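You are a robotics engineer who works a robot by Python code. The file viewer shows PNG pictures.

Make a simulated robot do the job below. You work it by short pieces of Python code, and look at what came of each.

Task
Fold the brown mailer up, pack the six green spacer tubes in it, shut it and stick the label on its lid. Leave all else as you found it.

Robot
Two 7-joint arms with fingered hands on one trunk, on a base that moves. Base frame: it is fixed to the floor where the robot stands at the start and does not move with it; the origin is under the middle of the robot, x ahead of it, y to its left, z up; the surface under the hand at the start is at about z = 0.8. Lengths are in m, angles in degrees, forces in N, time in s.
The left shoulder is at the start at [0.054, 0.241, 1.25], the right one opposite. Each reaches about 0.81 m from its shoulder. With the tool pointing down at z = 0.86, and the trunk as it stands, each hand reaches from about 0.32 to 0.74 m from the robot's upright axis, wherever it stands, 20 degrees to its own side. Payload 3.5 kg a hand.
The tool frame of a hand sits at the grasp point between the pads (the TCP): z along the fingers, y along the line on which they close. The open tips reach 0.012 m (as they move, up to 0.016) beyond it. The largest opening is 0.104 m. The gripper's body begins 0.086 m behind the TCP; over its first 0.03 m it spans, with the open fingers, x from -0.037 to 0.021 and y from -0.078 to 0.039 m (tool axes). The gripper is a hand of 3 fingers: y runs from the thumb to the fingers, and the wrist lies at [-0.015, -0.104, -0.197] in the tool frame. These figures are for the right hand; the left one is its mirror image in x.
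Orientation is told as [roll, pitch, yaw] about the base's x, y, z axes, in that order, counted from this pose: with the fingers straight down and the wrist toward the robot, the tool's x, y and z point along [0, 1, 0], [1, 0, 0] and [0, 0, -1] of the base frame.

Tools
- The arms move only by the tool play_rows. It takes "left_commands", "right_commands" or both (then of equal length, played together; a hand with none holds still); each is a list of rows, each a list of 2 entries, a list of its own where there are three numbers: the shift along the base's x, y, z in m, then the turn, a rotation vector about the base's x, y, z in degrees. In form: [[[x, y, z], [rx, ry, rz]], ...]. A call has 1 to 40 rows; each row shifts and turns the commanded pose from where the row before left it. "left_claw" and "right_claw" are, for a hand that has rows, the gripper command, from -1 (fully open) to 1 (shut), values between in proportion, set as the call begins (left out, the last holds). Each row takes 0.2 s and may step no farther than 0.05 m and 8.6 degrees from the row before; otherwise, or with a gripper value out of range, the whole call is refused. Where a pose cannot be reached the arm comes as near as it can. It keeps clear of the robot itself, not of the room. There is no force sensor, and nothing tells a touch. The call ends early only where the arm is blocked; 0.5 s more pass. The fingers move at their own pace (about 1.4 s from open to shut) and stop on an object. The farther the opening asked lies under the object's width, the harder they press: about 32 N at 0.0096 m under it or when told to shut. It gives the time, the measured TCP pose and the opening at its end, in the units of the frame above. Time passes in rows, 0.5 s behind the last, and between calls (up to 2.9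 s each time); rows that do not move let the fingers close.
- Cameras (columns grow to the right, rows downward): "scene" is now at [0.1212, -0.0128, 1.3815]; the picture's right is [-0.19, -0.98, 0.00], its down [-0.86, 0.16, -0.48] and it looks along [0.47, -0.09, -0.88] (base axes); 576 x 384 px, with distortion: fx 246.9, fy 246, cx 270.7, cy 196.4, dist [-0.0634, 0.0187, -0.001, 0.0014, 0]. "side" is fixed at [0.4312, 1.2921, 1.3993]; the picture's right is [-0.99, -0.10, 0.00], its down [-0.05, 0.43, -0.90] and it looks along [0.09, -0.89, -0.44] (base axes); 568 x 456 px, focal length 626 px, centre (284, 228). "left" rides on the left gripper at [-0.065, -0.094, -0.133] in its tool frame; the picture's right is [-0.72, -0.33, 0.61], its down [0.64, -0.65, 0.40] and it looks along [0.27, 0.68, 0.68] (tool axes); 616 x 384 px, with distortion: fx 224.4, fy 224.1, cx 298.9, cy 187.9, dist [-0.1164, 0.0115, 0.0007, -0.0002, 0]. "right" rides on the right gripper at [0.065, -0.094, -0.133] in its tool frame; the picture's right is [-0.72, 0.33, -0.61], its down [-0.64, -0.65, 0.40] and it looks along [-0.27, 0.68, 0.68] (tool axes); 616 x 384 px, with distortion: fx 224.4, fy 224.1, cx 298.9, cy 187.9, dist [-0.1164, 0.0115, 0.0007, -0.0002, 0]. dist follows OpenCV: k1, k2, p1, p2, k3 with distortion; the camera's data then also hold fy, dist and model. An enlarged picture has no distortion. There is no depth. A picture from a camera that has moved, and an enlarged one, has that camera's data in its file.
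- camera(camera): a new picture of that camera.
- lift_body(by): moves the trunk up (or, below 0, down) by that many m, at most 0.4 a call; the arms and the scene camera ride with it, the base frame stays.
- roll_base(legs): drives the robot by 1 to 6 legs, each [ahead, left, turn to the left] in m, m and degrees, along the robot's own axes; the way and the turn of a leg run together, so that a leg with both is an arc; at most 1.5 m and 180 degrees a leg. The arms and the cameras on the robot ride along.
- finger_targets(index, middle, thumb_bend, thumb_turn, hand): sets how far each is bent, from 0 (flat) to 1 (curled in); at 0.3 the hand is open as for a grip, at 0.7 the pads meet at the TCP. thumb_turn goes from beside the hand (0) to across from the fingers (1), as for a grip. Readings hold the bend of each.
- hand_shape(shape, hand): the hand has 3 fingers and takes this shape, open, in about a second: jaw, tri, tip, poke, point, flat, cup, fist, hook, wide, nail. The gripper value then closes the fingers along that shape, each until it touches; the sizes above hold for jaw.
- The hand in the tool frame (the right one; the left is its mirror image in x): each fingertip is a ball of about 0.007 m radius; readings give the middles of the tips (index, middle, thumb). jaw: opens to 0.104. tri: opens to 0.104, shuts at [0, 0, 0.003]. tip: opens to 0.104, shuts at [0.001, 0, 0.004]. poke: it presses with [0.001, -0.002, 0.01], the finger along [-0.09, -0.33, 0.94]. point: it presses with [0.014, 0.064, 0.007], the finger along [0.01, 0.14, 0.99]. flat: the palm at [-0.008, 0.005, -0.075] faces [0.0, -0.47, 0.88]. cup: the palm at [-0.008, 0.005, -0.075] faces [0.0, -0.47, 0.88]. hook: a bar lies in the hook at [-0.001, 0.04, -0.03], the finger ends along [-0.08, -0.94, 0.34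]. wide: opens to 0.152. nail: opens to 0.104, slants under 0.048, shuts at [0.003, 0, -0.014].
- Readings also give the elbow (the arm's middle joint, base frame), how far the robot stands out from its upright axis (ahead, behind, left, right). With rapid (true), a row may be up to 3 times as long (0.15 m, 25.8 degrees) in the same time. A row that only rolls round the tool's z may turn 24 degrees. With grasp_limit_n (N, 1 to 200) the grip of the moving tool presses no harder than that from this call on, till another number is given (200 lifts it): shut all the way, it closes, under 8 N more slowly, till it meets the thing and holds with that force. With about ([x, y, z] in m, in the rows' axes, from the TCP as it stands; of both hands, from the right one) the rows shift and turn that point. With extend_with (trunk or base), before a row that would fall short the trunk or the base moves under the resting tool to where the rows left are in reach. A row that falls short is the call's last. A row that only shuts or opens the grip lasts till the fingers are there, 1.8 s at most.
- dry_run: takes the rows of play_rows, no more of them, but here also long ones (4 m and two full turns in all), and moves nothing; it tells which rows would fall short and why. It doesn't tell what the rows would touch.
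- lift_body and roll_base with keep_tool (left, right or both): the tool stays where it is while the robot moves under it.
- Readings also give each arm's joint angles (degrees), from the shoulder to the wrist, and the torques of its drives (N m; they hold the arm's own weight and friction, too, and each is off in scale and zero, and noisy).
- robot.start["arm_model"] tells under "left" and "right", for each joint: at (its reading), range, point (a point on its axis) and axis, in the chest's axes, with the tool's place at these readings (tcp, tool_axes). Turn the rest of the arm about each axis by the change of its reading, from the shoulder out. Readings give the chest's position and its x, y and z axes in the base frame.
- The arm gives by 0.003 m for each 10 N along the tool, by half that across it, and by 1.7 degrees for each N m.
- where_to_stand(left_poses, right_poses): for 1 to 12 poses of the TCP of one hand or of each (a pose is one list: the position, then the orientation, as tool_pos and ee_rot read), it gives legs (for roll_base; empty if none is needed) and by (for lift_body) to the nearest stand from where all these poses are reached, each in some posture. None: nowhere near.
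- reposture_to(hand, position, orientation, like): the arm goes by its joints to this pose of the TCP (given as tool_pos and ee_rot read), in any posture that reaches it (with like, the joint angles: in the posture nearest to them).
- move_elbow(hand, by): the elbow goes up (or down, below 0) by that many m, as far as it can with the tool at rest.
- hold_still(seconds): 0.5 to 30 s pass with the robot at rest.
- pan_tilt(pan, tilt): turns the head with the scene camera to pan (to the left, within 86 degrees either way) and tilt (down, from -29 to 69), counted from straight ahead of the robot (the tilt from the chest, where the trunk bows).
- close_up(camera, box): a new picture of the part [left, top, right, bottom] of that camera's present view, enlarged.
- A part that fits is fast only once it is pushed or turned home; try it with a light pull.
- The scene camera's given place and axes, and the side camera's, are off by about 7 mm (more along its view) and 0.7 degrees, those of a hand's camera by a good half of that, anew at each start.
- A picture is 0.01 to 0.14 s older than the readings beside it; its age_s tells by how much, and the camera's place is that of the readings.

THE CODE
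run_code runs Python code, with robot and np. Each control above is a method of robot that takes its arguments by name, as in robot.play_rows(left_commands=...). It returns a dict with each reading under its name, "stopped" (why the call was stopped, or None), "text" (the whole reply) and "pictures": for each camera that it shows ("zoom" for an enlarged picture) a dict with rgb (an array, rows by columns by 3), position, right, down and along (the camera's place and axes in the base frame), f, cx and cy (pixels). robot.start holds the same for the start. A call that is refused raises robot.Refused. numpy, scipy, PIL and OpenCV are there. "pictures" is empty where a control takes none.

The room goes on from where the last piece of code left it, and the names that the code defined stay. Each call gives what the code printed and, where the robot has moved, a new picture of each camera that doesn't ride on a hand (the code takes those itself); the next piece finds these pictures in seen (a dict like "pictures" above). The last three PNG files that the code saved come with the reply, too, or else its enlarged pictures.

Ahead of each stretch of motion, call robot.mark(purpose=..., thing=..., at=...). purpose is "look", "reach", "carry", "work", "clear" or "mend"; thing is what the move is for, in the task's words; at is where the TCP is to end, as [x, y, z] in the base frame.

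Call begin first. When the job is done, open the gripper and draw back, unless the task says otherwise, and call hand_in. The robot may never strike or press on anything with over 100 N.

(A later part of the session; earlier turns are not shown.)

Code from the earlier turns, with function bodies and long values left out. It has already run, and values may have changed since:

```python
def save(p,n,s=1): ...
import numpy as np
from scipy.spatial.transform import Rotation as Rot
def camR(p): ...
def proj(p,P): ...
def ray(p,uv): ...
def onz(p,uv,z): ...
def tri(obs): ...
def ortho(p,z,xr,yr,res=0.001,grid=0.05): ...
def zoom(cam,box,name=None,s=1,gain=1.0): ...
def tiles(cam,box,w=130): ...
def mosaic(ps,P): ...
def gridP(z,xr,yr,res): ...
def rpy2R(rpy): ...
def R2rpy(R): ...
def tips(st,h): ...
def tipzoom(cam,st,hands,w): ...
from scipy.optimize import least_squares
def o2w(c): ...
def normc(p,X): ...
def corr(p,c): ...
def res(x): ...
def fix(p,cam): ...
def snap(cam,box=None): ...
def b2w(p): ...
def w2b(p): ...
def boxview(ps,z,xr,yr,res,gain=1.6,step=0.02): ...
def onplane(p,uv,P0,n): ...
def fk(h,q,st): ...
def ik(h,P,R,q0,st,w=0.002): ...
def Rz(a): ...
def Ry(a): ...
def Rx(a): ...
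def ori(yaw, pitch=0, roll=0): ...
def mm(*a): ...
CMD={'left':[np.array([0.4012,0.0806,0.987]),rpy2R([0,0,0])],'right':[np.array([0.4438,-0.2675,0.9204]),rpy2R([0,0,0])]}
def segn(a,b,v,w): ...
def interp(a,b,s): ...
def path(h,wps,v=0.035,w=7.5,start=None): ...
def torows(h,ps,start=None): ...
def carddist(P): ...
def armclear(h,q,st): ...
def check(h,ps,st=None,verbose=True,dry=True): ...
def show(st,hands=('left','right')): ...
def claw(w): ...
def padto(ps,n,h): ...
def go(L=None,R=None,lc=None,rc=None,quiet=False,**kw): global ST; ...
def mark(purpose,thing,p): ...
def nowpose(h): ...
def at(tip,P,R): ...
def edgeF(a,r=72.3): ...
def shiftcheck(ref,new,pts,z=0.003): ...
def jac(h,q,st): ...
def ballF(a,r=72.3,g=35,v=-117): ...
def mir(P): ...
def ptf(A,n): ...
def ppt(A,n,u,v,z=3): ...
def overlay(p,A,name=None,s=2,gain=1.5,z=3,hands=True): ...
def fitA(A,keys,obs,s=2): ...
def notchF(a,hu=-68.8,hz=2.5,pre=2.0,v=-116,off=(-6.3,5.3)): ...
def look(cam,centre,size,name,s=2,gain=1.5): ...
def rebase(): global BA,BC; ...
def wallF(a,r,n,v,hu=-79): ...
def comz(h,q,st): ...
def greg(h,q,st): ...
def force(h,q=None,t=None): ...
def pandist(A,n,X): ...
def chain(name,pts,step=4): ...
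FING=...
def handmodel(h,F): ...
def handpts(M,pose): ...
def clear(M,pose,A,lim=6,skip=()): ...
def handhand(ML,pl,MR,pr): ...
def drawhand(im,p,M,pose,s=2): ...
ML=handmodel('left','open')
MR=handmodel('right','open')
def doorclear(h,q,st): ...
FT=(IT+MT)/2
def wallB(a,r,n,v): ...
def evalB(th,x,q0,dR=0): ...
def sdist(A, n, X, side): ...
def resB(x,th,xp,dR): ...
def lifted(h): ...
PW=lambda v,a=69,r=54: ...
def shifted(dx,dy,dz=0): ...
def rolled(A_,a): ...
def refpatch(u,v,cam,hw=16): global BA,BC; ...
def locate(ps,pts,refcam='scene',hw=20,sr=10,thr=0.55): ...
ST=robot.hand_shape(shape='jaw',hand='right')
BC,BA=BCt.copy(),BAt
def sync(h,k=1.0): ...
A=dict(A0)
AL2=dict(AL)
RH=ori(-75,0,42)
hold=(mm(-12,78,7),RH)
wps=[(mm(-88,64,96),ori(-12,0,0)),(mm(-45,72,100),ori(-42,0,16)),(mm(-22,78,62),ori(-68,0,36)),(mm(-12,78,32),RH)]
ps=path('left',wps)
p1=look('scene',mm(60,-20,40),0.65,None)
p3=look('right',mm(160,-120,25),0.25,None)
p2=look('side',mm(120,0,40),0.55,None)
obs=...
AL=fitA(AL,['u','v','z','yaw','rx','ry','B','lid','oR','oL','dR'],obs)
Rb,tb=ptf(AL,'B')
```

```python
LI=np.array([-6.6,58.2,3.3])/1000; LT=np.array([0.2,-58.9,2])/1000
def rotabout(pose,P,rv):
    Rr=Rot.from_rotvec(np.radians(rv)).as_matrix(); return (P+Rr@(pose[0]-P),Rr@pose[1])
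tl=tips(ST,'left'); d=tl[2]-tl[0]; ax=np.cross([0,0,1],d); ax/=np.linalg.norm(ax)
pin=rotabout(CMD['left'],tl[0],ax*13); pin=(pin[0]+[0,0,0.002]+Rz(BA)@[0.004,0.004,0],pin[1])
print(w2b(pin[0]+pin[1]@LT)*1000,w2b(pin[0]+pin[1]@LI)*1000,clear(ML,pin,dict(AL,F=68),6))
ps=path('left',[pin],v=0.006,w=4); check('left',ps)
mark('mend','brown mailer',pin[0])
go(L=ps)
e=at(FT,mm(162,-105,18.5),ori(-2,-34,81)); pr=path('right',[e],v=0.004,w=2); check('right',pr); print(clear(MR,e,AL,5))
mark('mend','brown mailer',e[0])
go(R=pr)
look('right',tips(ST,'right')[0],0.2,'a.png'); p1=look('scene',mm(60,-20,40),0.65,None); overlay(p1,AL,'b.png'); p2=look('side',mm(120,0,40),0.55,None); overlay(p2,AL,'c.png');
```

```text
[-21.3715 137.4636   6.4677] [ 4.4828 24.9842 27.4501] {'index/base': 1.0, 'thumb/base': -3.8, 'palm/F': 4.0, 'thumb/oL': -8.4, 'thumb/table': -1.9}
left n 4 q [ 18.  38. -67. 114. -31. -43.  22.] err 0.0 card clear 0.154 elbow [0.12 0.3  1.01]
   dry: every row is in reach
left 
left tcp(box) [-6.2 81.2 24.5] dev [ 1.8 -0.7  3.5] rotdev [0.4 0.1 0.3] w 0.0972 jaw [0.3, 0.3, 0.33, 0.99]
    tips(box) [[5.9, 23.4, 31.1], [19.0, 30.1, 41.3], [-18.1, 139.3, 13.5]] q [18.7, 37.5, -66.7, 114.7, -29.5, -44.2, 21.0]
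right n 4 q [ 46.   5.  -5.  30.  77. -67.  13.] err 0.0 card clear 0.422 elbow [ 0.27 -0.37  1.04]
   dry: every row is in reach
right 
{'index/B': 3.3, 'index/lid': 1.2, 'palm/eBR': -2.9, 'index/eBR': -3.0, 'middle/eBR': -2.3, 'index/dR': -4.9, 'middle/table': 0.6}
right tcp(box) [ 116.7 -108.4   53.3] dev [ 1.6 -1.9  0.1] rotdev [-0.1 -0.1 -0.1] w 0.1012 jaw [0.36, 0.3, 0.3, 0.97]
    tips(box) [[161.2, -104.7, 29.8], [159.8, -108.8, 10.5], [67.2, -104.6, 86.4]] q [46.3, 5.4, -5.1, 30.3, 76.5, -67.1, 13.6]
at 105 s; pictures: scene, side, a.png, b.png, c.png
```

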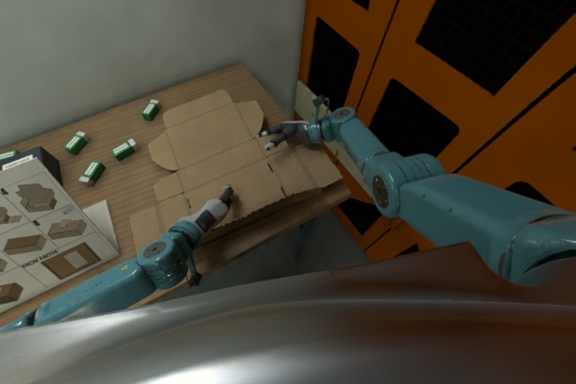

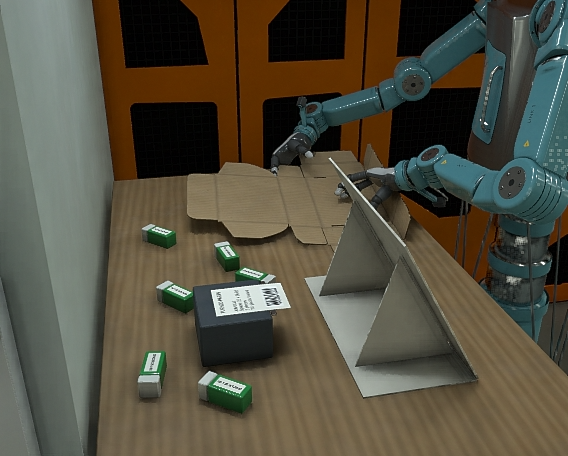

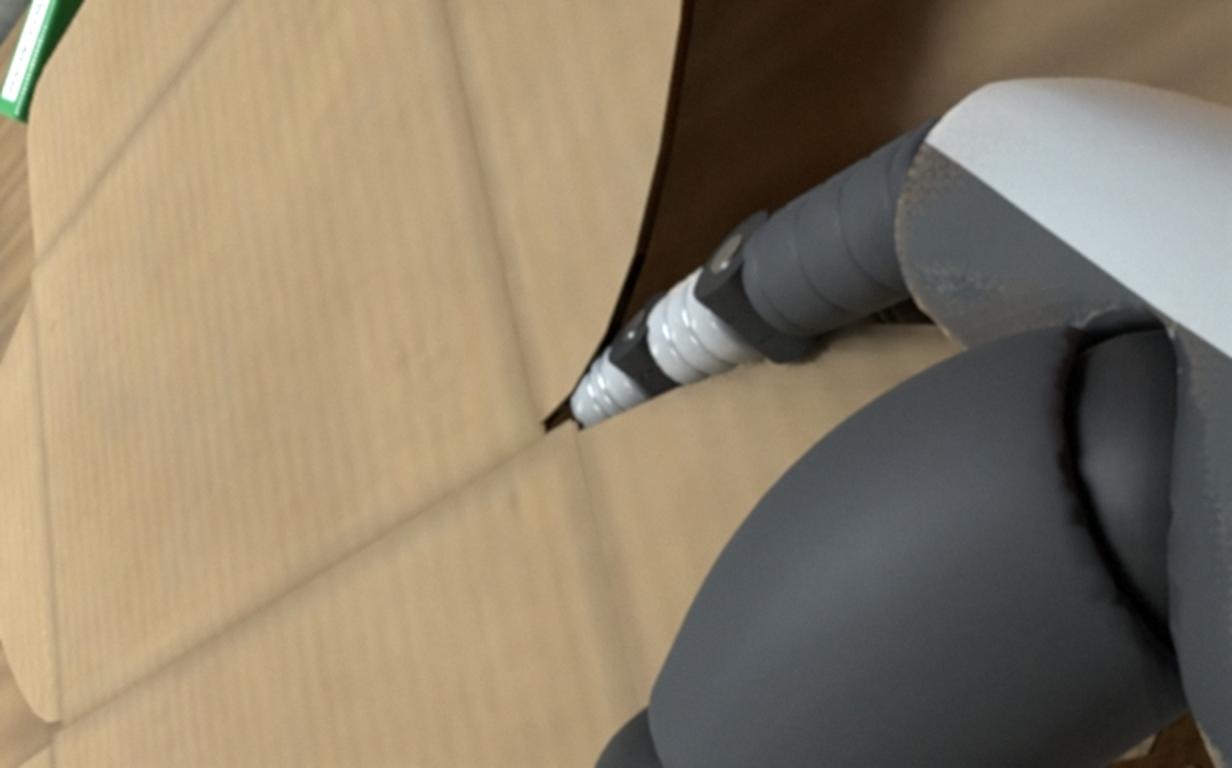

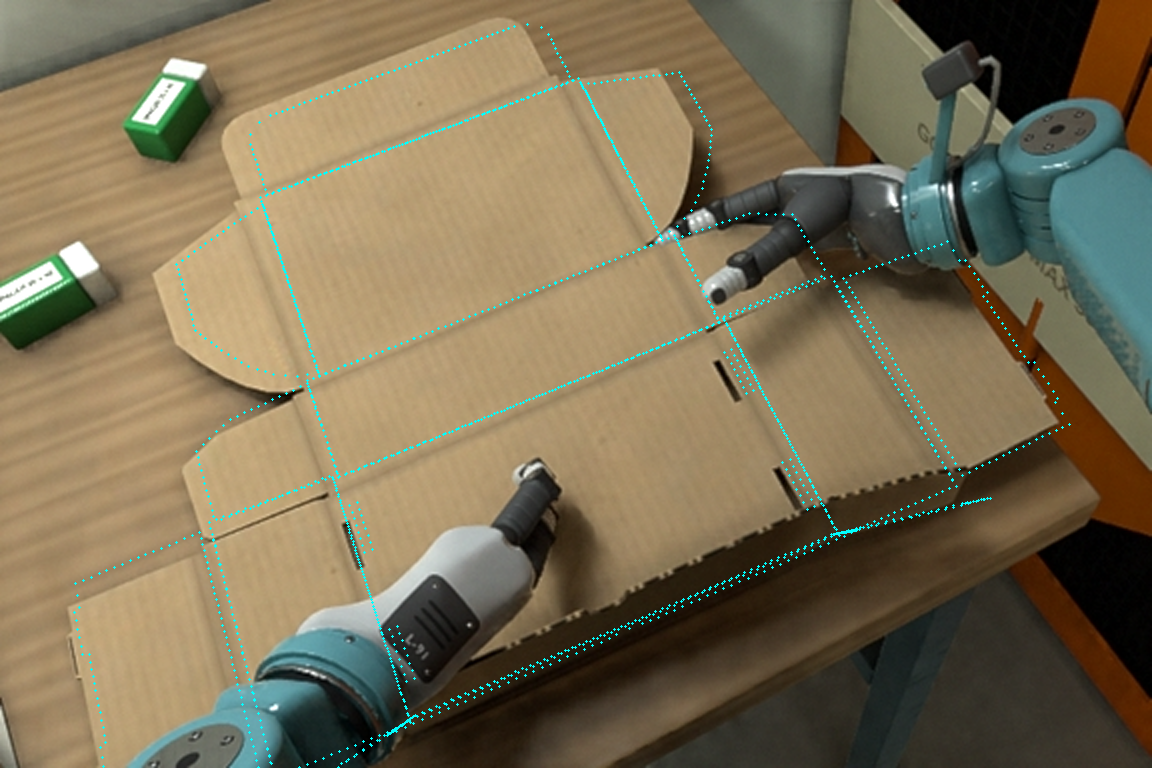

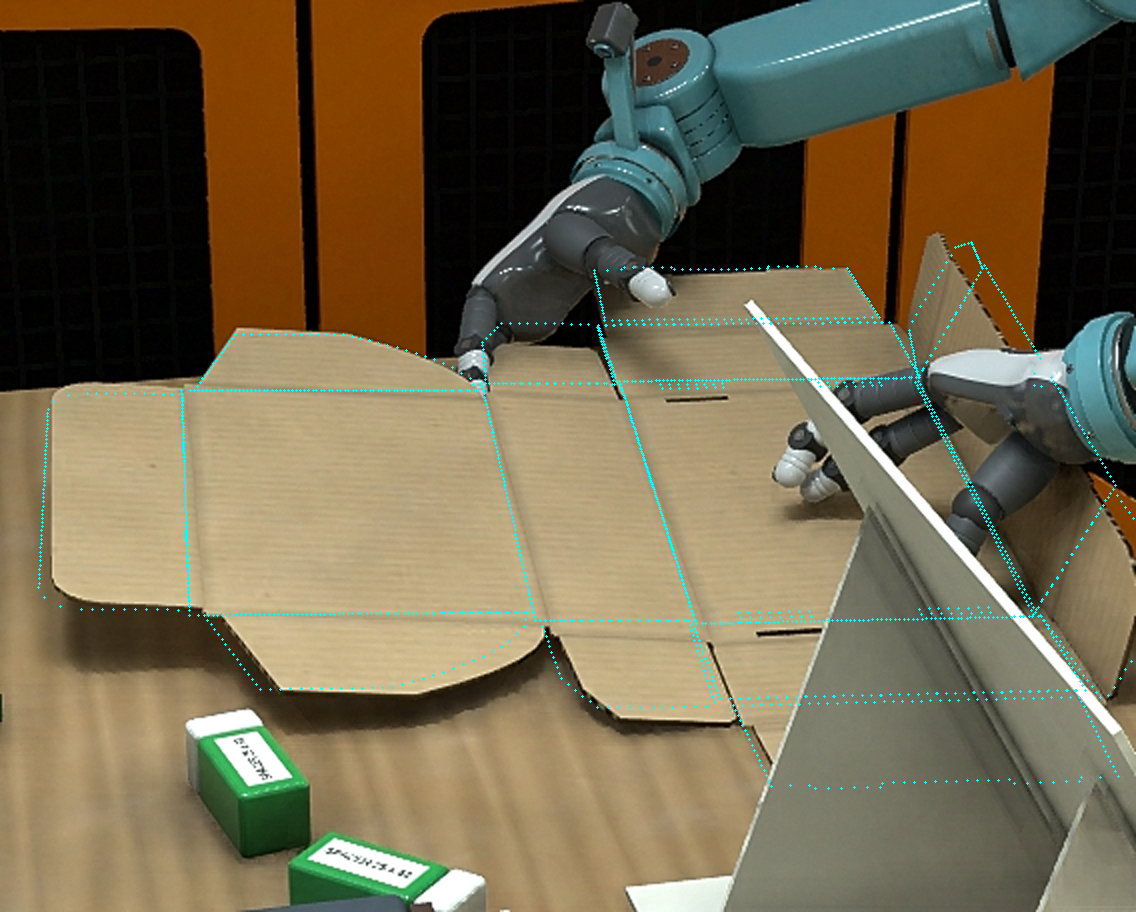

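```python
obs=[(p1,'base',(41.7,-118.8),(728,381)),(p1,'base',(-41.7,-118.8),(788,488)),(p1,'base',(41.7,118.8),(353,545)),(p2,'base',(41.7,-118.8),(697,399)),
(p1,'iR',(-72.6,-275.3),(1060,425)),(p2,'iR',(-72.6,-275.3),(849,268)),(p1,'iL',(72.6,275.3),(68,607)),(p2,'base',(58,118.8),(757,634)),
(p1,'lid',(305.4,114.3),(234,204)),(p2,'lid',(305.4,114.3),(203,608)),(p1,'lid',(305.4,-114.3),(555,75)),(p2,'lid',(305.4,-114.3),(183,386)),(p1,'dR',(276.5,-178),(658,68)),(p2,'dR',(276.5,-178),(237,328)),(p1,'dL',(276.5,178),(153,275)),
(p1,'B',(153,-115),(648,246)),(p2,'B',(153,115),(546,627))]
AL=fitA(AL,['u','v','z','yaw','rx','ry','B','lid','oR','oL','dR'],obs)
A0=dict(A); A=dict(AL); rebase(); AL=dict(A); A=A0; AL['F']=68
print([ppt(AL,*q,0).round(0) for q in (('base',-79,-122),('base',-79,122),('base',79,-122),('base',79,122),('B',152,-120),('iL',0,275))])
Rb,tb=ptf(AL,'B'); print(((w2b(tips(ST,'right'))*1000-tb)@Rb).round(1)); show(ST)
ML8=handmodel('left',0.08)
anc=(mm(-5,196,5),ori(-72,2,35)); ancup=(mm(-5,196,26),anc[1]); up=(CMD['left'][0]+[0,0,0.012],CMD['left'][1])
psL=path('left',[up,ancup,anc+(0.008,)]); check('left',psL)
for p in psL: print(clear(ML8,p,AL,6))
```

```text
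{'u': -3.1, 'v': 14.7, 'z': 16.0, 'yaw': 2.3, 'rx': -5.2, 'ry': 1.6, 'B': 8.0, 'lid': -0.0, 'oR': -1.8, 'oL': 4.0, 'dR': 2.9} res [0.8 0.4 0.8 0.4 1.6 1.9 0.3 0.6 1.1 2.2 1.3 2.1 0.7 0.5 0.6 0.5 0.8]
box at [ 0.4291 -0.0848] 13.7
[array([ -79., -121.,   29.]), array([-79., 121.,   7.]), array([  79., -121.,   25.]), array([ 79., 121.,   3.]), array([ 152., -119.,   33.]), array([ -0., 275.,   1.])]
[[ 158.9 -127.1   -4.4]
 [ 155.1 -129.3  -23.7]
 [  71.9 -128.1   62.5]]
left tcp(box) [-1.9 68.6 23. ] dev [0.3 1.2 2. ] rotdev [ 0.8  0.5 -0.2] w 0.0968 jaw [0.3, 0.3, 0.33, 1.0]
    tips(box) [[7.5, 10.2, 29.1], [20.9, 16.2, 39.2], [-13.4, 128.7, 13.5]] q [19.1, 38.0, -67.1, 114.9, -28.6, -44.0, 20.6]
right tcp(box) [ 114.8 -127.8   53.3] dev [ 1.6 -2.   0.1] rotdev [-0.1 -0.1 -0.1] w 0.1012 jaw [0.36, 0.3, 0.3, 0.97]
    tips(box) [[159.4, -125.9, 29.8], [157.8, -129.9, 10.5], [65.4, -122.1, 86.4]] q [46.3, 5.4, -5.1, 30.3, 76.5, -67.1, 13.6]
left n 8 q [ 18.  57. -66. 122. -15. -43.  22.] err 0.0 card clear 0.040 elbow [0.11 0.37 1.07]
   dry: every row is in reach
left 
{'thumb/base': 3.4}
{'thumb/oL': 5.4}
{}
{}
{}
{'index/oL': 0.3, 'thumb/iL': 1.6}
{'index/oL': -6.7, 'middle/oL': 3.2, 'thumb/iL': -5.4, 'index/table': 0.2, 'thumb/table': 0.3}
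{'index/oL': -7.1, 'middle/oL': -3.8, 'thumb/iL': -8.5, 'index/table': -6.8, 'thumb/table': -6.7, 'middle/table': 2.7}
at 107 s; pictures: scene, side
```

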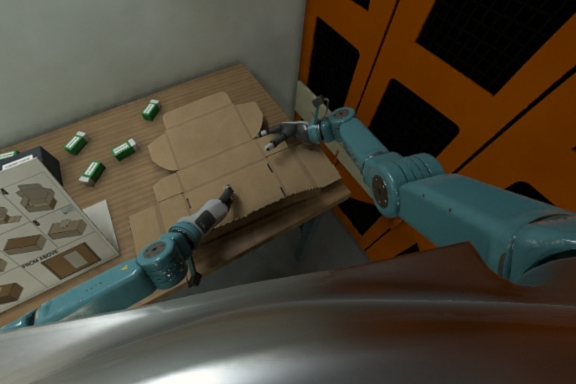

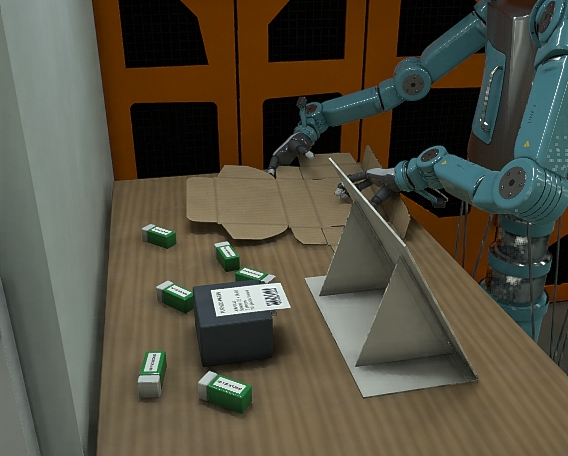

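```python
RH=ori(-75,0,42); hold=(mm(-10,76,7),RH)
psL=path('left',[(mm(-6,72,26),ori(-76,4,42)),hold],v=0.005,w=5); check('left',psL)
mark('work','brown mailer',hold[0])
go(L=psL); show(ST,['right']); print(force('left'))
A={'F':64,'B':24,'eFL':-9,'eFR':-12}
p3=look('right',tips(ST,'right')[0],0.2,'a.png'); p1=look('scene',mm(60,-20,40),0.65,None); overlay(p1,A,'b.png'); p2=look('side',mm(120,0,40),0.55,None); overlay(p2,A,'c.png');
```

```text
left n 6 q [ 23.  34. -71. 114. -20. -58.  10.] err 0.0 card clear 0.158 elbow [0.14 0.28 1.  ]
   dry: every row is in reach
left 
left tcp(box) [-7.6 72.7 13.4] dev [ 2.4 -3.3  6.4] rotdev [-0.9 -1.  -0.1] w 0.1042 jaw [0.28, 0.3, 0.3, 0.98]
    tips(box) [[6.7, 13.5, 11.2], [17.7, 19.2, 19.0], [-21.4, 130.9, 12.6]] q [22.5, 34.2, -70.2, 115.1, -21.1, -57.4, 10.8]
right tcp(box) [ 112.3 -123.3   52.2] dev [-0.9  2.5 -1. ] rotdev [0.  0.3 0.1] w 0.1005 jaw [0.37, 0.3, 0.3, 0.97]
    tips(box) [[155.2, -120.4, 28.2], [155.0, -125.0, 9.1], [63.7, -117.1, 85.5]] q [46.1, 5.1, -5.2, 30.2, 76.5, -67.1, 13.6]
[-0.5  3.5 -7.5]
at 111 s; pictures: scene, side, a.png, b.png, c.png
```

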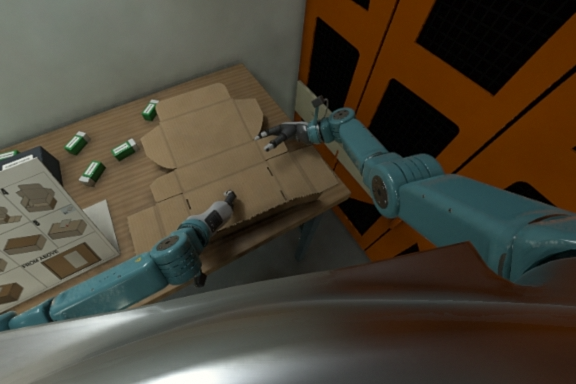

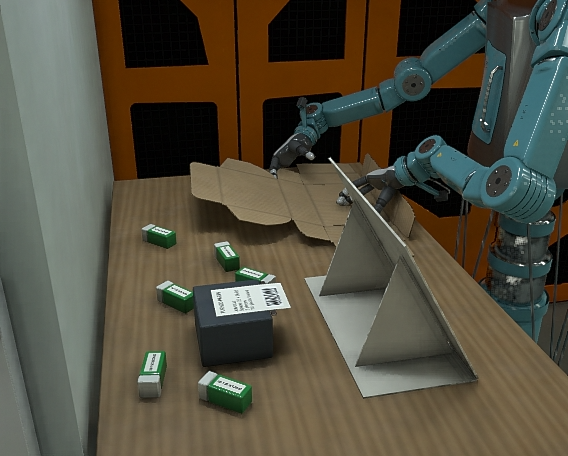

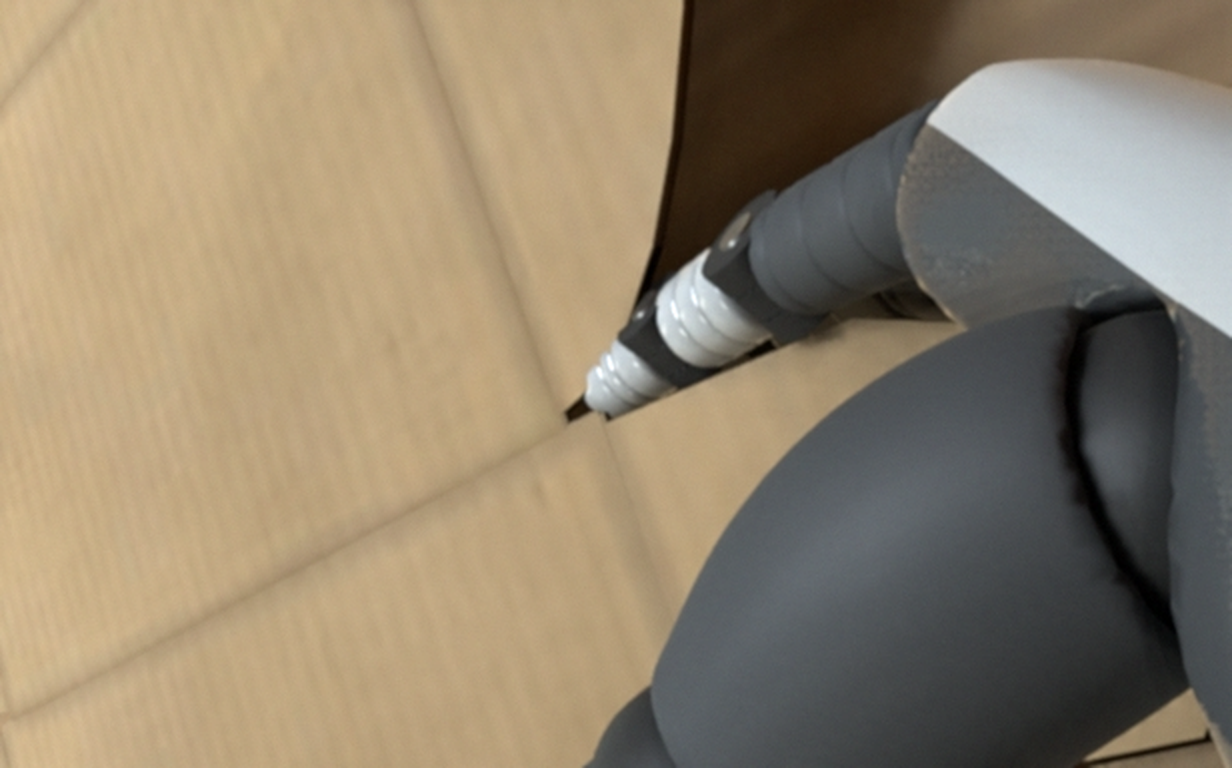

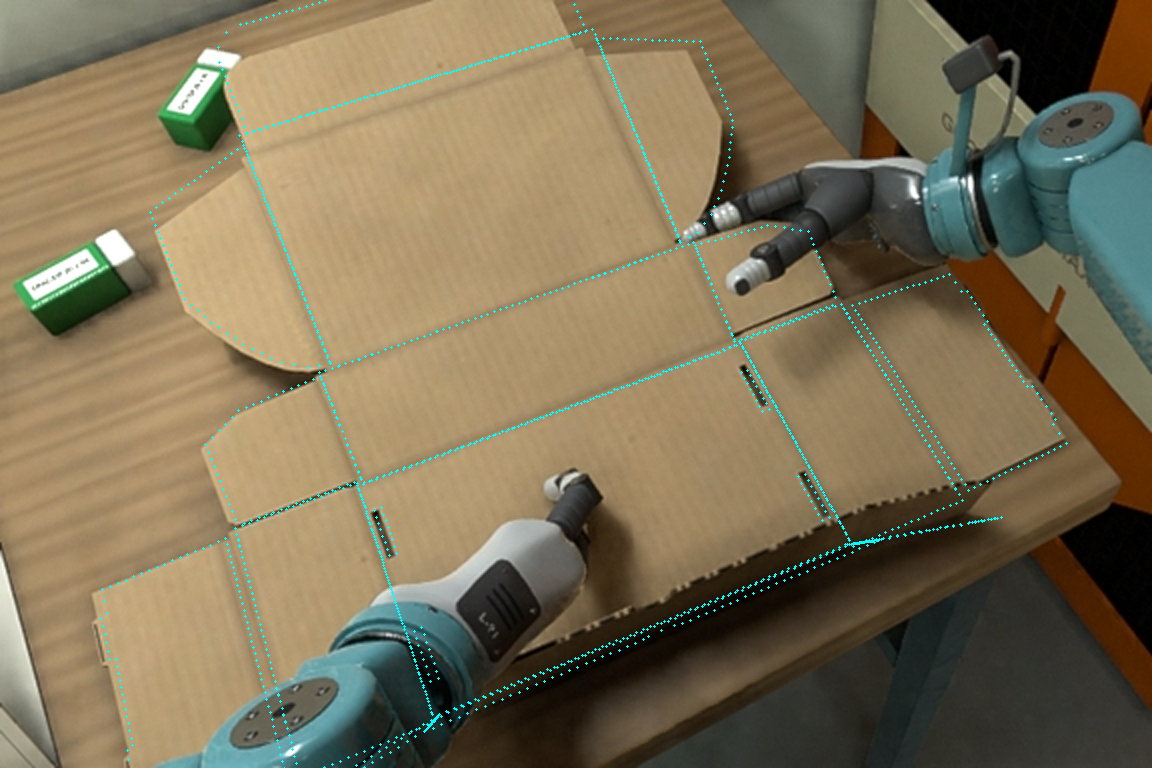

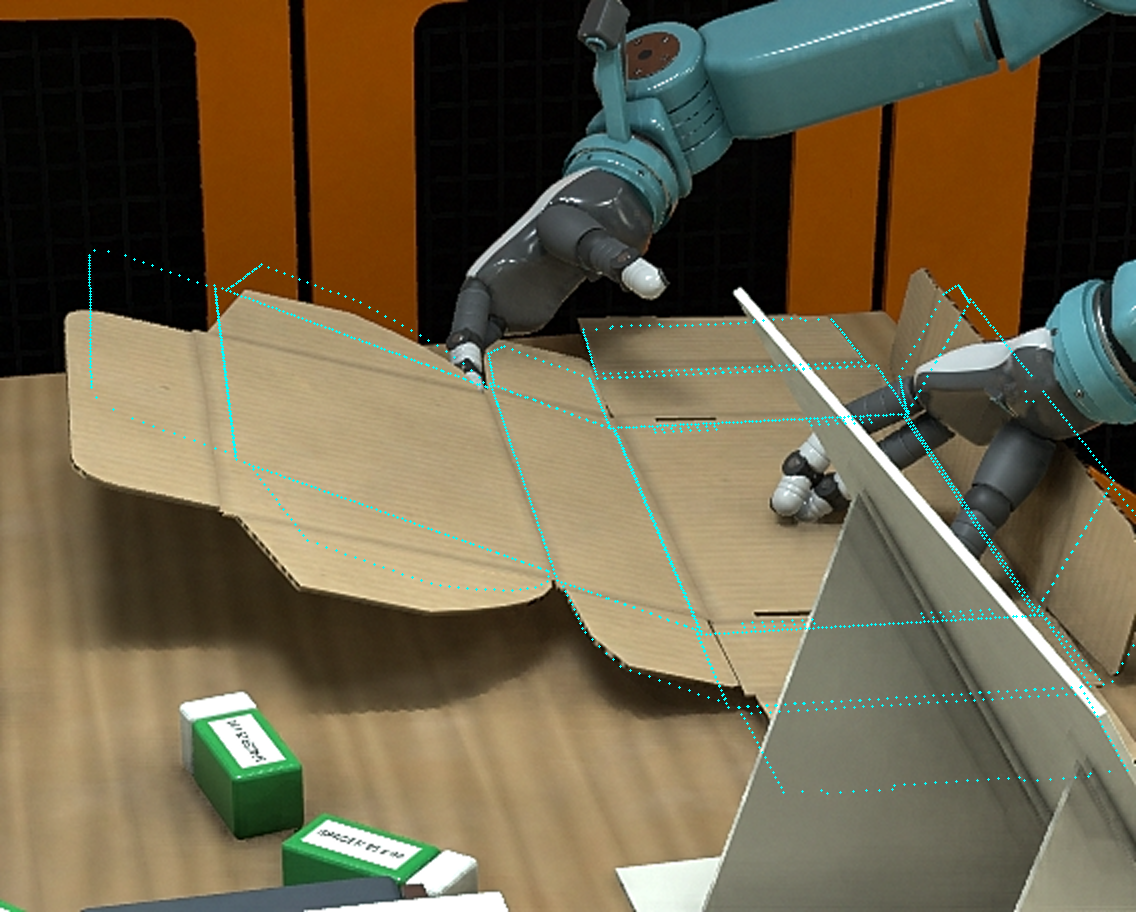

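```python
obs=[(p1,'base',(41.7,-118.8),(753,385)),(p1,'base',(-41.7,-118.8),(815,493)),(p1,'base',(41.7,118.8),(383,533)),(p2,'base',(41.7,-118.8),(686,419)),(p2,'base',(58,118.8),(755,614)),
(p1,'iR',(-72.6,-275.3),(1064,440)),(p2,'iR',(72.6,-275.3),(580,319)),(p1,'iL',(72.6,275.3),(93,593)),
(p1,'lid',(305.4,114.3),(241,158)),(p2,'lid',(305.4,114.3),(220,512)),(p1,'lid',(305.4,-114.3),(583,47)),(p2,'lid',(305.4,-114.3),(195,332)),(p1,'dR',(276.5,-178),(686,50)),(p2,'dR',(276.5,-178),(246,290)),(p1,'dL',(276.5,178),(156,231)),
(p3,'B',(153,-115),(567,416)),(p2,'B',(153,115),(553,582)),(p1,'eBR',(86,-196.4),(835,291)),(p1,'eBL',(133.4,196.4),(202,446))]
A=fitA(A,['u','v','z','yaw','rx','ry','B','lid','oR','oL','dR','eBR'],obs)
print([ppt(A,*q,0).round(0) for q in (('base',-79,-122),('base',-79,122),('base',79,-122),('base',79,122),('B',152,-120))])
Rb,tb=ptf(A,'B'); print(((w2b(tips(ST,'right'))*1000-tb)@Rb).round(1)); print(clear(MR,(np.array(ST['right_tool_pos']),rpy2R(ST['right_ee_rot'])),A,6))
look('right',tips(ST,'right')[0],0.07,'a.png',gain=1.8); look('side',tips(ST,'right')[0],0.1,'b.png'); look('scene',tips(ST,'right')[0],0.1,'c.png');
```

```text
{'u': -1.7, 'v': 0.2, 'z': 3.9, 'yaw': 1.0, 'rx': -0.3, 'ry': -3.2, 'B': 12.3, 'lid': 0.5, 'oR': -0.9, 'oL': 1.2, 'dR': 5.4, 'eBR': -2.1} res [0.3 1.1 0.3 0.7 1.2 0.4 0.9 0.3 1.2 0.6 0.7 0.8 1.2 0.8 0.4 2.8 0.9 2.2 1.6]
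[array([ -78., -123.,    0.]), array([-83., 121.,  -1.]), array([  79., -120.,    9.]), array([ 75., 124.,   8.]), array([ 150., -117.,   28.])]
[[ 157.  -123.4   -1.7]
 [ 151.6 -127.9  -20.1]
 [  84.2 -118.8   78. ]]
{'index/eBR': 4.3, 'middle/eBR': -2.5, 'index/dR': -4.1, 'middle/table': -0.7}
at 111 s; pictures: a.png, b.png, c.png
```

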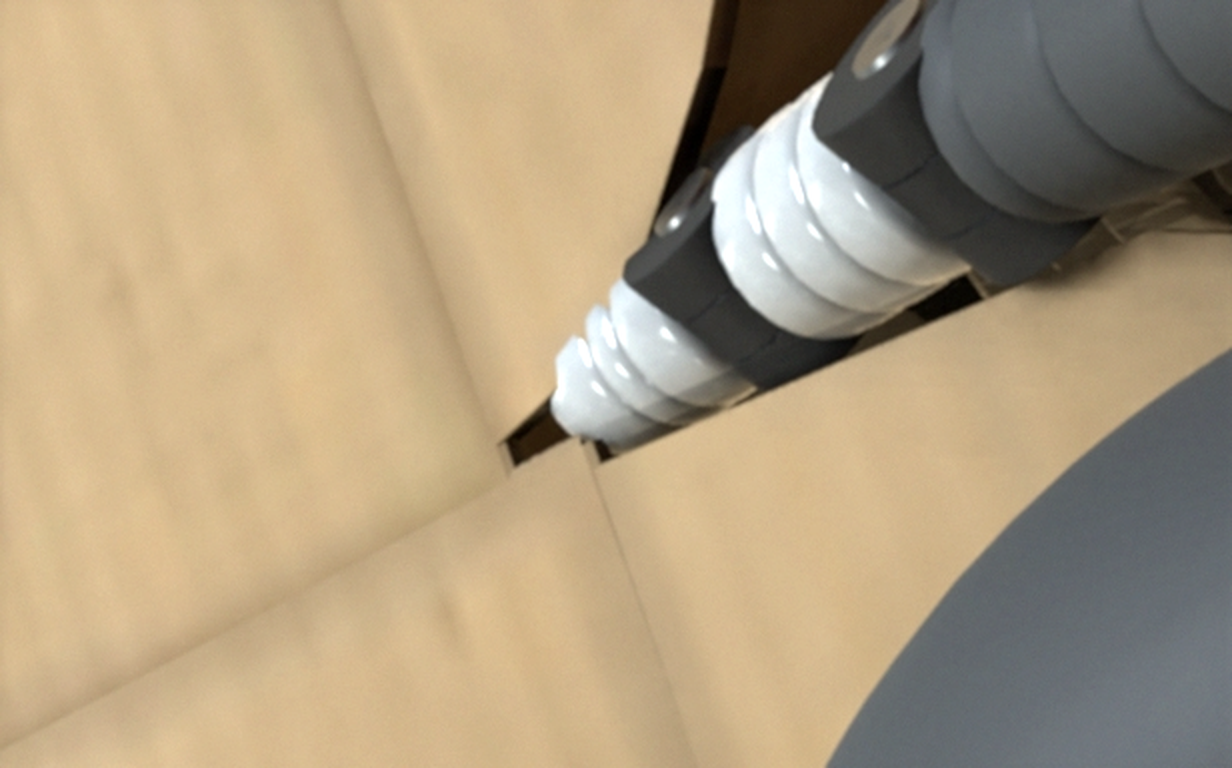

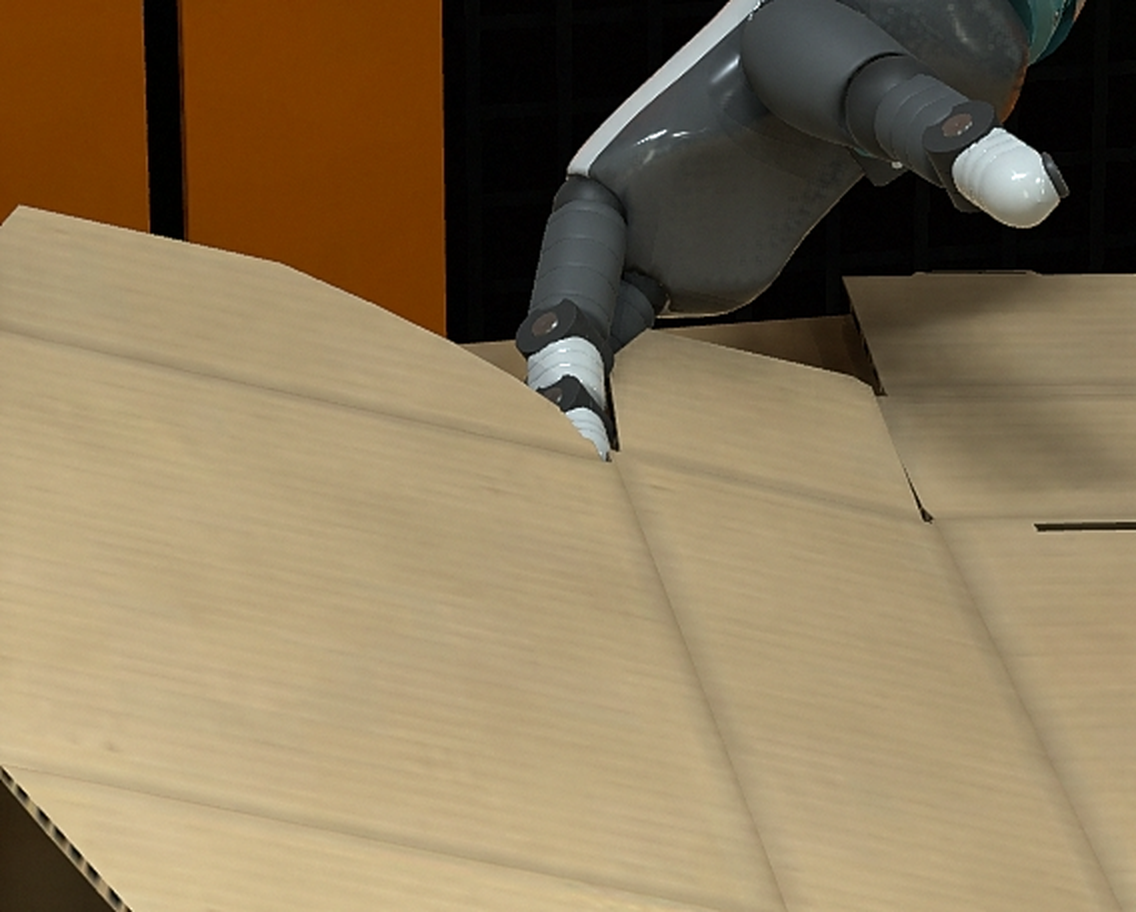

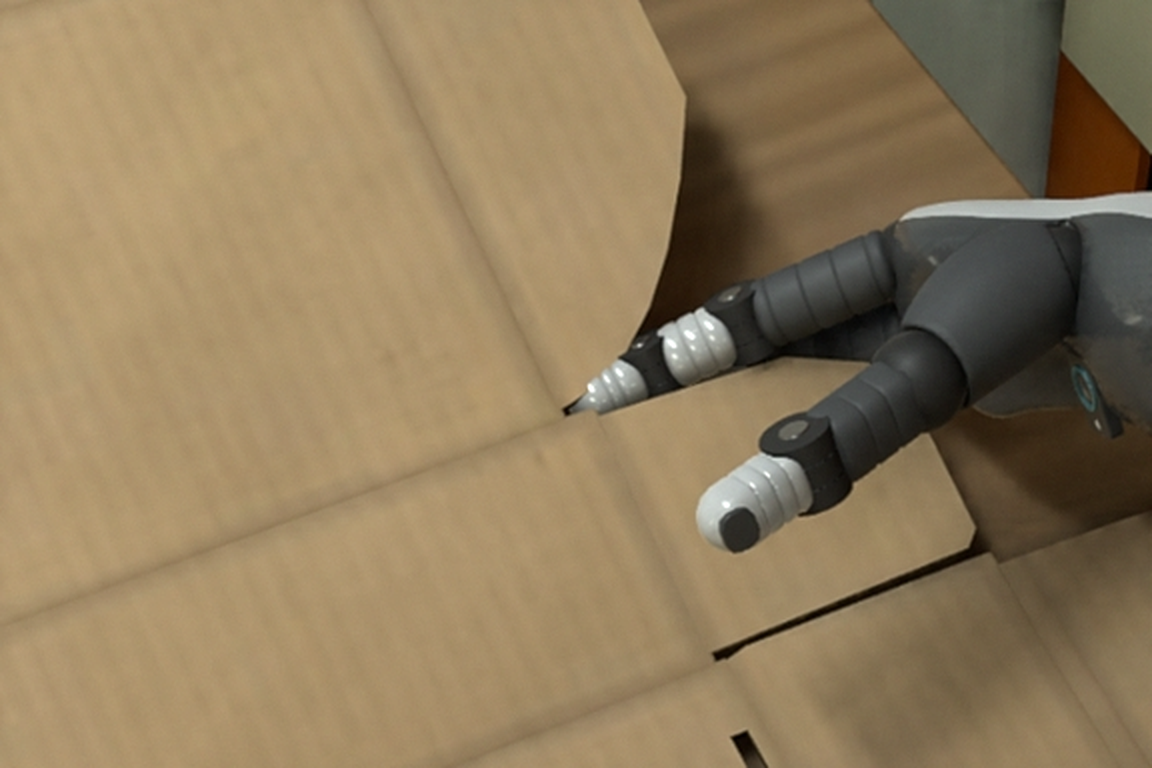

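```python
mark('mend','brown mailer',CMD['right'][0])
ST=robot.finger_targets(middle=0.5,index=0.27,hand='right'); show(ST); print(ST['right_fingertips'])
p3=look('right',tips(ST,'right')[0],0.2,'a.png'); p1=look('scene',mm(60,-20,40),0.65,None); overlay(p1,A,'b.png'); p2=look('side',mm(120,0,40),0.55,None); overlay(p2,A,'c.png');
```

```text
left tcp(box) [-7.8 71.5 14.5] dev [ 2.2 -4.5  7.5] rotdev [-1.4 -1.1 -0.2] w 0.0938 jaw [0.32, 0.3, 0.37, 0.98]
    tips(box) [[3.6, 17.1, 8.3], [17.5, 18.0, 20.6], [-21.7, 125.8, 10.3]] q [22.4, 34.1, -70.1, 115.2, -21.4, -57.2, 11.1]
right tcp(box) [ 112.4 -123.1   52.1] dev [-0.9  2.7 -1.1] rotdev [0.1 0.5 0.1] w 0.104 fingers [0.29, 0.41, 0.33, 0.97]
    tips(box) [[164.3, -123.6, 20.7], [141.8, -122.6, 17.9], [63.9, -116.9, 85.6]] q [46.1, 5.1, -5.1, 30.1, 76.5, -67.1, 13.7]
[[0.004, 0.0605, 0.0027], [-0.011, 0.0435, 0.0044], [0.0004, -0.0592, 0.0027]]
at 117 s; pictures: scene, side, a.png, b.png, c.png
```

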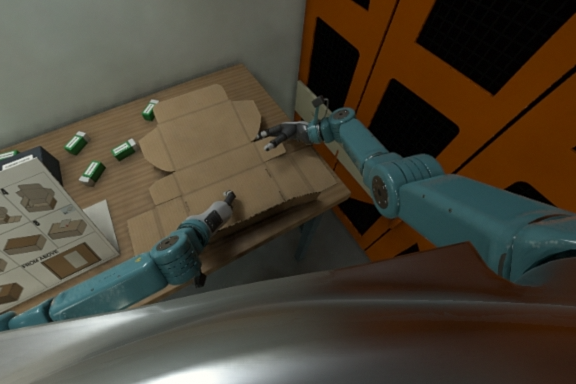

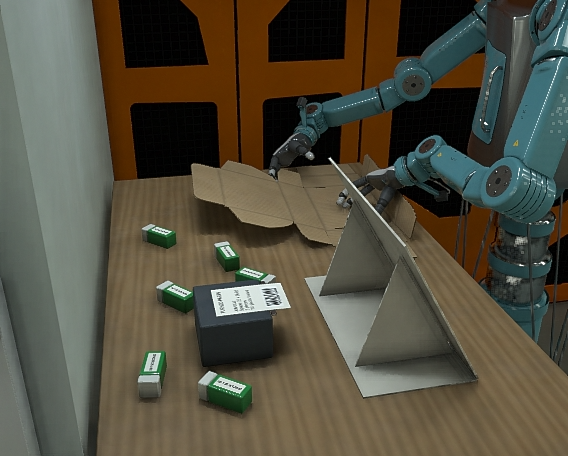

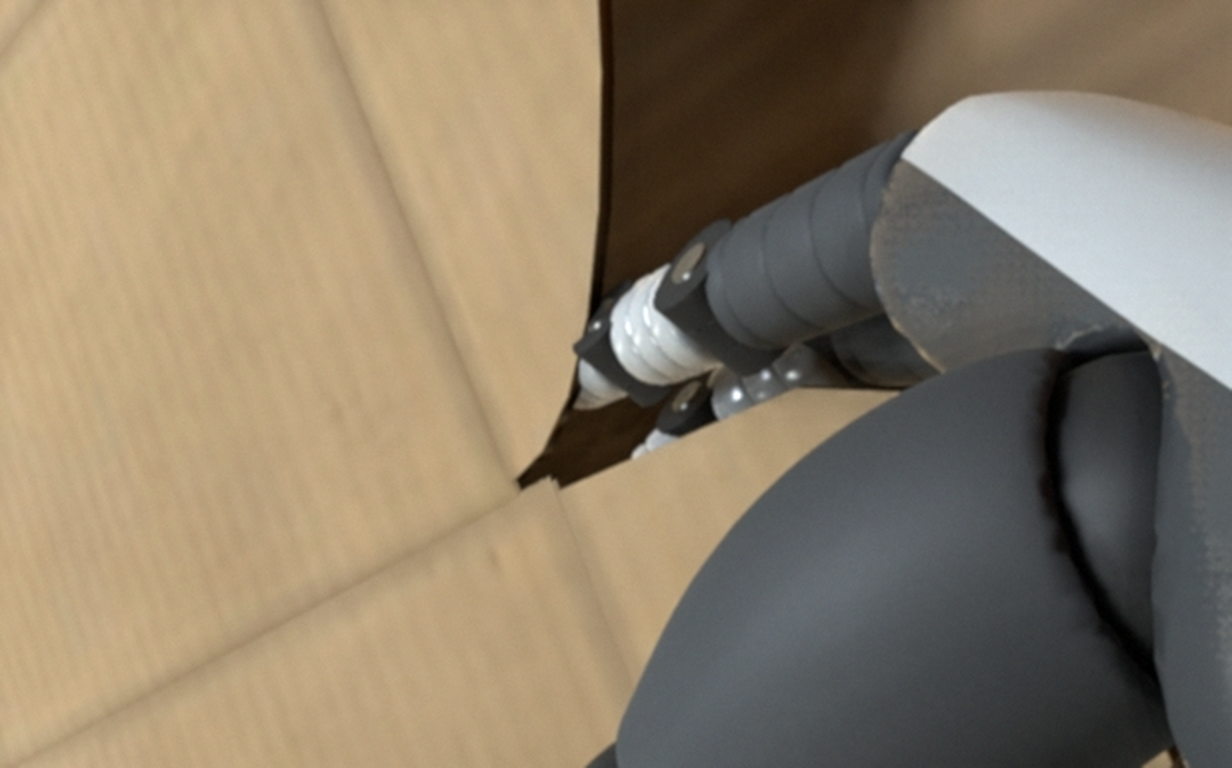

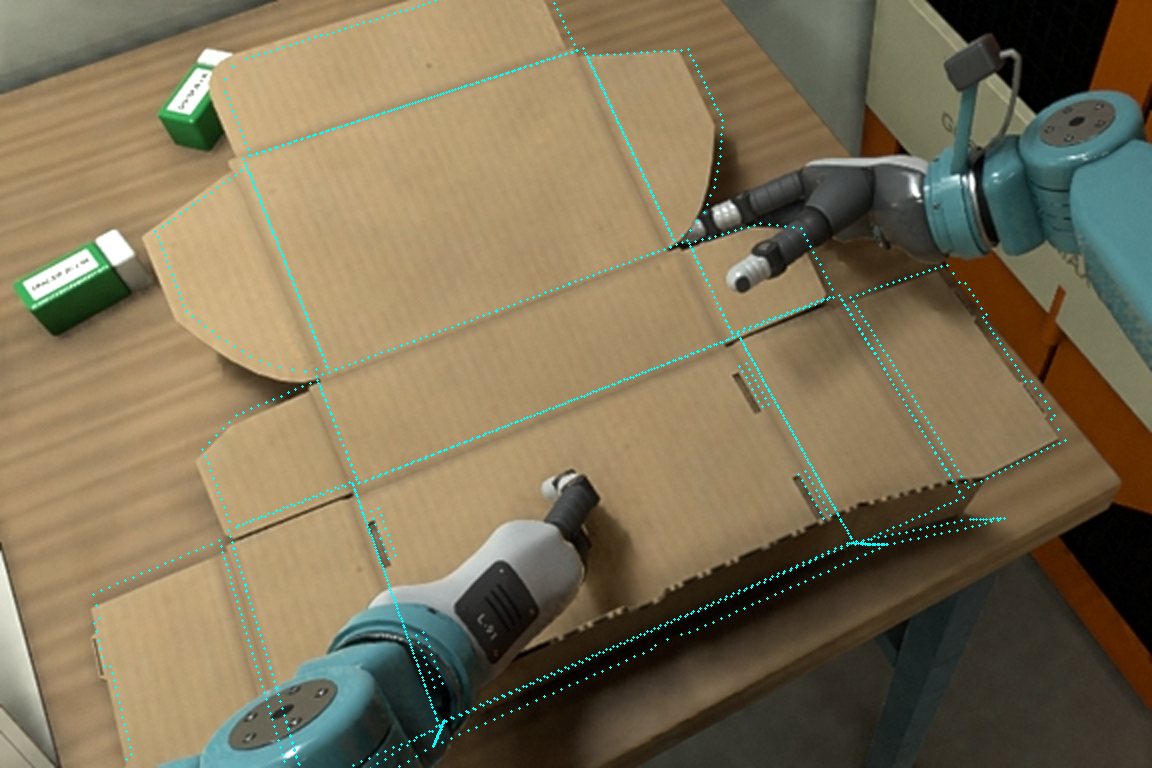

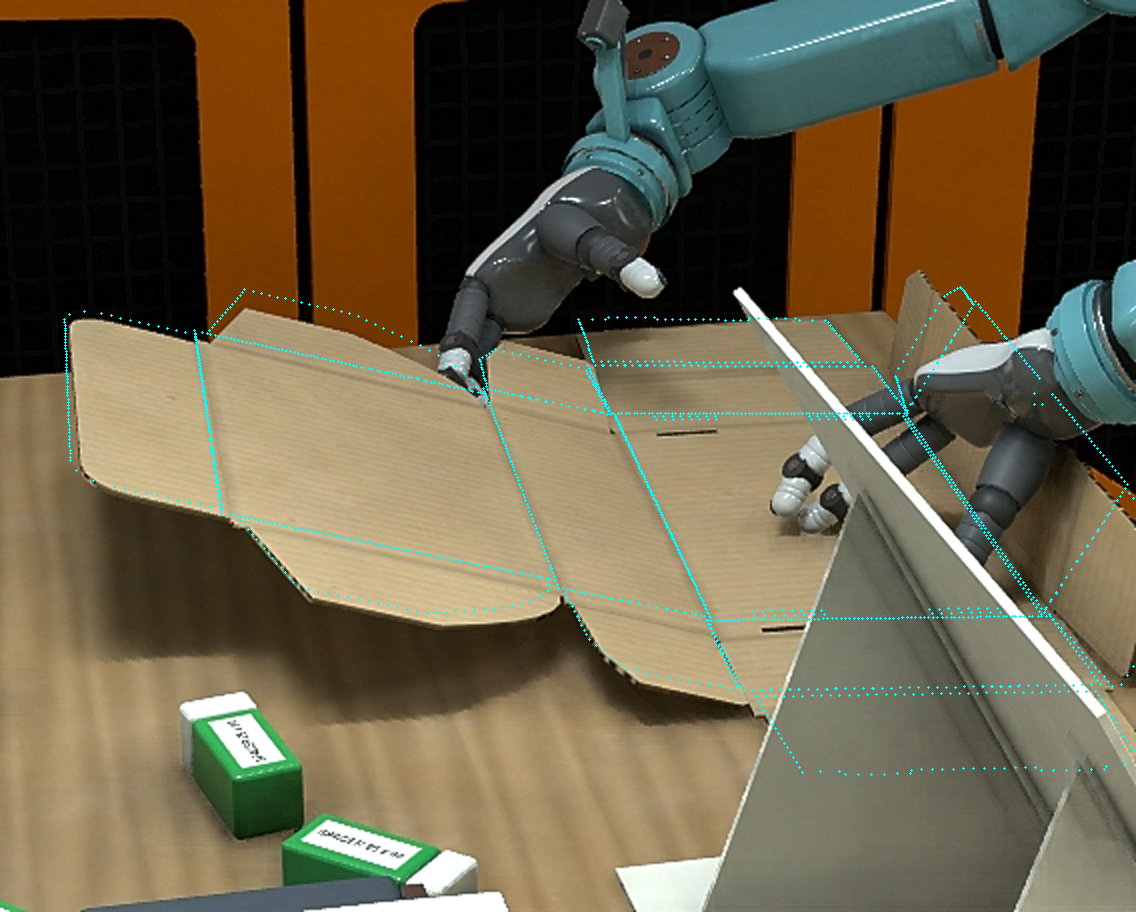

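```python
obs=[(p1,'base',(41.7,-118.8),(747,393)),(p1,'base',(-41.7,-118.8),(808,496)),(p1,'base',(41.7,118.8),(378,544)),(p2,'base',(41.7,-118.8),(687,433)),(p2,'base',(58,118.8),(762,631)),
(p1,'iR',(-72.6,-275.3),(1059,439)),(p1,'iL',(72.6,275.3),(90,605)),
(p1,'lid',(305.4,114.3),(228,160)),(p2,'lid',(305.4,114.3),(230,522)),(p2,'dR',(276.5,-178),(243,309)),(p1,'dR',(276.5,-178),(679,51)),(p1,'dL',(276.5,178),(143,236)),
(p3,'B',(153,-115),(519,485)),(p2,'B',(153,115),(561,598)),(p1,'eBR',(86,-196.4),(829,295)),(p1,'eBL',(133.4,196.4),(195,459)),(p3,'eBR',(146,-172.4),(800,389))]
A=fitA(A,['u','v','z','yaw','rx','ry','B','lid','dR','eBR'],obs); rebase()
Rb,tb=ptf(A,'B'); print(((w2b(tips(ST,'right'))*1000-tb)@Rb).round(1))
F2=dict(i=[(4,60.5,2.7),(6,54,-12),(8,45,-35),(10,20,-77)],m=[(-11,43.5,4.4),(-12,52.5,-9.5),(-13,55,-38),(-14,31,-82)],t=FING['open']['t'])
MR2=handmodel('right',F2); MT2=np.array(F2['m'][0])/1000; fm=np.isin(MR2[0],['index','middle'])
print(clear(MR2,(np.array(ST['right_tool_pos']),rpy2R(ST['right_ee_rot'])),A,6)); print(R2rpy(Rz(-BA)@CMD['right'][1]))
def resB(x,th,xp):
    r,v,yaw,pit,rol=x; A_={'F':69,'B':th,'lid':0,'eFL':-10,'eFR':-10,'eBR':4}
    R=ori(yaw,pit,rol); pose=at(MT2,mm(wallB(th,r,-8.5,v)),R); X=handpts(MR2,pose); out=[]
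    for k in ('B','lid','dR','eBR'):
        d=sdist(A_,k,X[fm],-1)-MR2[2][fm]; out.append(max(0,-d.min())*(.5 if k=='dR' else 1))
        d=sdist(A_,k,X[~fm],1)-MR2[2][~fm]; out.append(max(0,4-d.min()))
    for k in('F','eFR','oR','iR','base'): out.append(max(0,7-(pandist(A_,k,X)-MR2[2]).min()))
    out.append(max(0,2-(X[:,2]-MR2[2]).min()))
    w=pose[0]+pose[1]@[-.015,-.104,-.197]; out.append(max(0,(np.linalg.norm(w-[0.054,-0.346,1.25])-0.555)*400))
    out+=[(r-63)/3,(v+111)/2]+list((x[2:]-xp[2:])/6)
    return np.array(out),pose,A_
sols={}; x=np.array([63,-115,-5,-34,81.]); q=np.array(ST['right_joint angles'])
for th in (30,42,55,68,82,96,110,122,132,140):
    xp=x.copy(); x=min((least_squares(lambda x:resB(x,th,xp)[0],xp+np.random.randn(5)*[2,1,4,4,4]*(k>0),max_nfev=40) for k in range(4)),key=lambda r:r.cost).x; sols[th]=x
    e,pose,A_=resB(x,th,x); q,er=ik('right',pose[0],pose[1],q,ST)
    print(th,x.round(0),round(e@e,1),q.round(0),round(er,1),round(doorclear('right',q,ST),2),clear(MR2,pose,A_,3))
```

```text
{'u': -1.9, 'v': 4.8, 'z': 0.2, 'yaw': 1.6, 'rx': -0.3, 'ry': -0.8, 'B': 17.1, 'lid': 0.1, 'dR': -0.1, 'eBR': 3.9} res [1.6 1.  1.1 1.7 2.2 1.3 0.6 2.8 2.4 2.6 4.4 1.8 1.9 2.2 3.5 1.3 1.2]
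box at [ 0.4261 -0.0806] 15.299999999999999
[[ 163.9 -133.    -7.8]
 [ 141.6 -131.4   -3.5]
 [  88.4 -123.9   84.8]]
{'middle/B': 2.8, 'index/eBR': 4.7, 'middle/eBR': -2.9, 'index/dR': -3.3, 'middle/table': 6.0}
[81.  34.  -5.9]
30 [  66. -117.  -10.  -39.   74.] 27.2 [ 43.   5. -11.  44.  68. -68.  31.] 0.0 0.19 {'middle/B': -0.0, 'middle/lid': 2.8, 'middle/eBR': -2.7, 'index/dR': -6.3}
42 [  65. -114.   -8.  -44.   75.] 6.0 [ 45.   6. -12.  45.  67. -72.  37.] 0.0 0.19 {'middle/B': 0.0, 'middle/eBR': -0.9, 'index/dR': -3.4}
55 [  63. -111.   -7.  -45.   75.] 0.0 [ 42.   7. -12.  51.  67. -75.  41.] 0.0 0.19 {'middle/B': 0.0, 'middle/eBR': -0.0, 'index/dR': -0.3}
68 [  63. -111.   -7.  -45.   75.] 0.0 [ 39.   8. -12.  59.  67. -77.  45.] 0.0 0.19 {'middle/B': 0.0, 'middle/eBR': 2.1}
82 [  63. -111.   -7.  -45.   75.] 0.0 [ 36.   9. -11.  65.  67. -78.  48.] 0.0 0.19 {'middle/B': 0.0}
96 [  63. -111.   -7.  -45.   75.] 0.0 [ 33.  10. -11.  71.  67. -79.  50.] 0.0 0.19 {'middle/B': 0.0}
110 [  63. -111.   -9.  -41.   79.] 0.0 [ 23.  10.  -7.  81.  67. -74.  50.] 0.0 0.2 {'middle/B': -0.0, 'middle/eBR': 1.3}
122 [  64. -111.  -10.  -31.   82.] 0.2 [ 15.   9.  -4.  86.  71. -67.  38.] 0.0 0.2 {'middle/B': -0.0, 'middle/eBR': -0.3}
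132 [  64. -111.   -9.  -21.   84.] 0.2 [ 10.   7.  -0.  84.  78. -63.  21.] 0.0 0.2 {'middle/B': -0.0, 'middle/eBR': -0.2}
140 [  63. -111.   -9.  -13.   85.] 0.1 [  9.   5.   3.  80.  85. -63.   6.] 0.0 0.21 {'middle/B': 0.0, 'middle/eBR': -0.2}
at 117 s; pictures: none, as the robot has not moved
```

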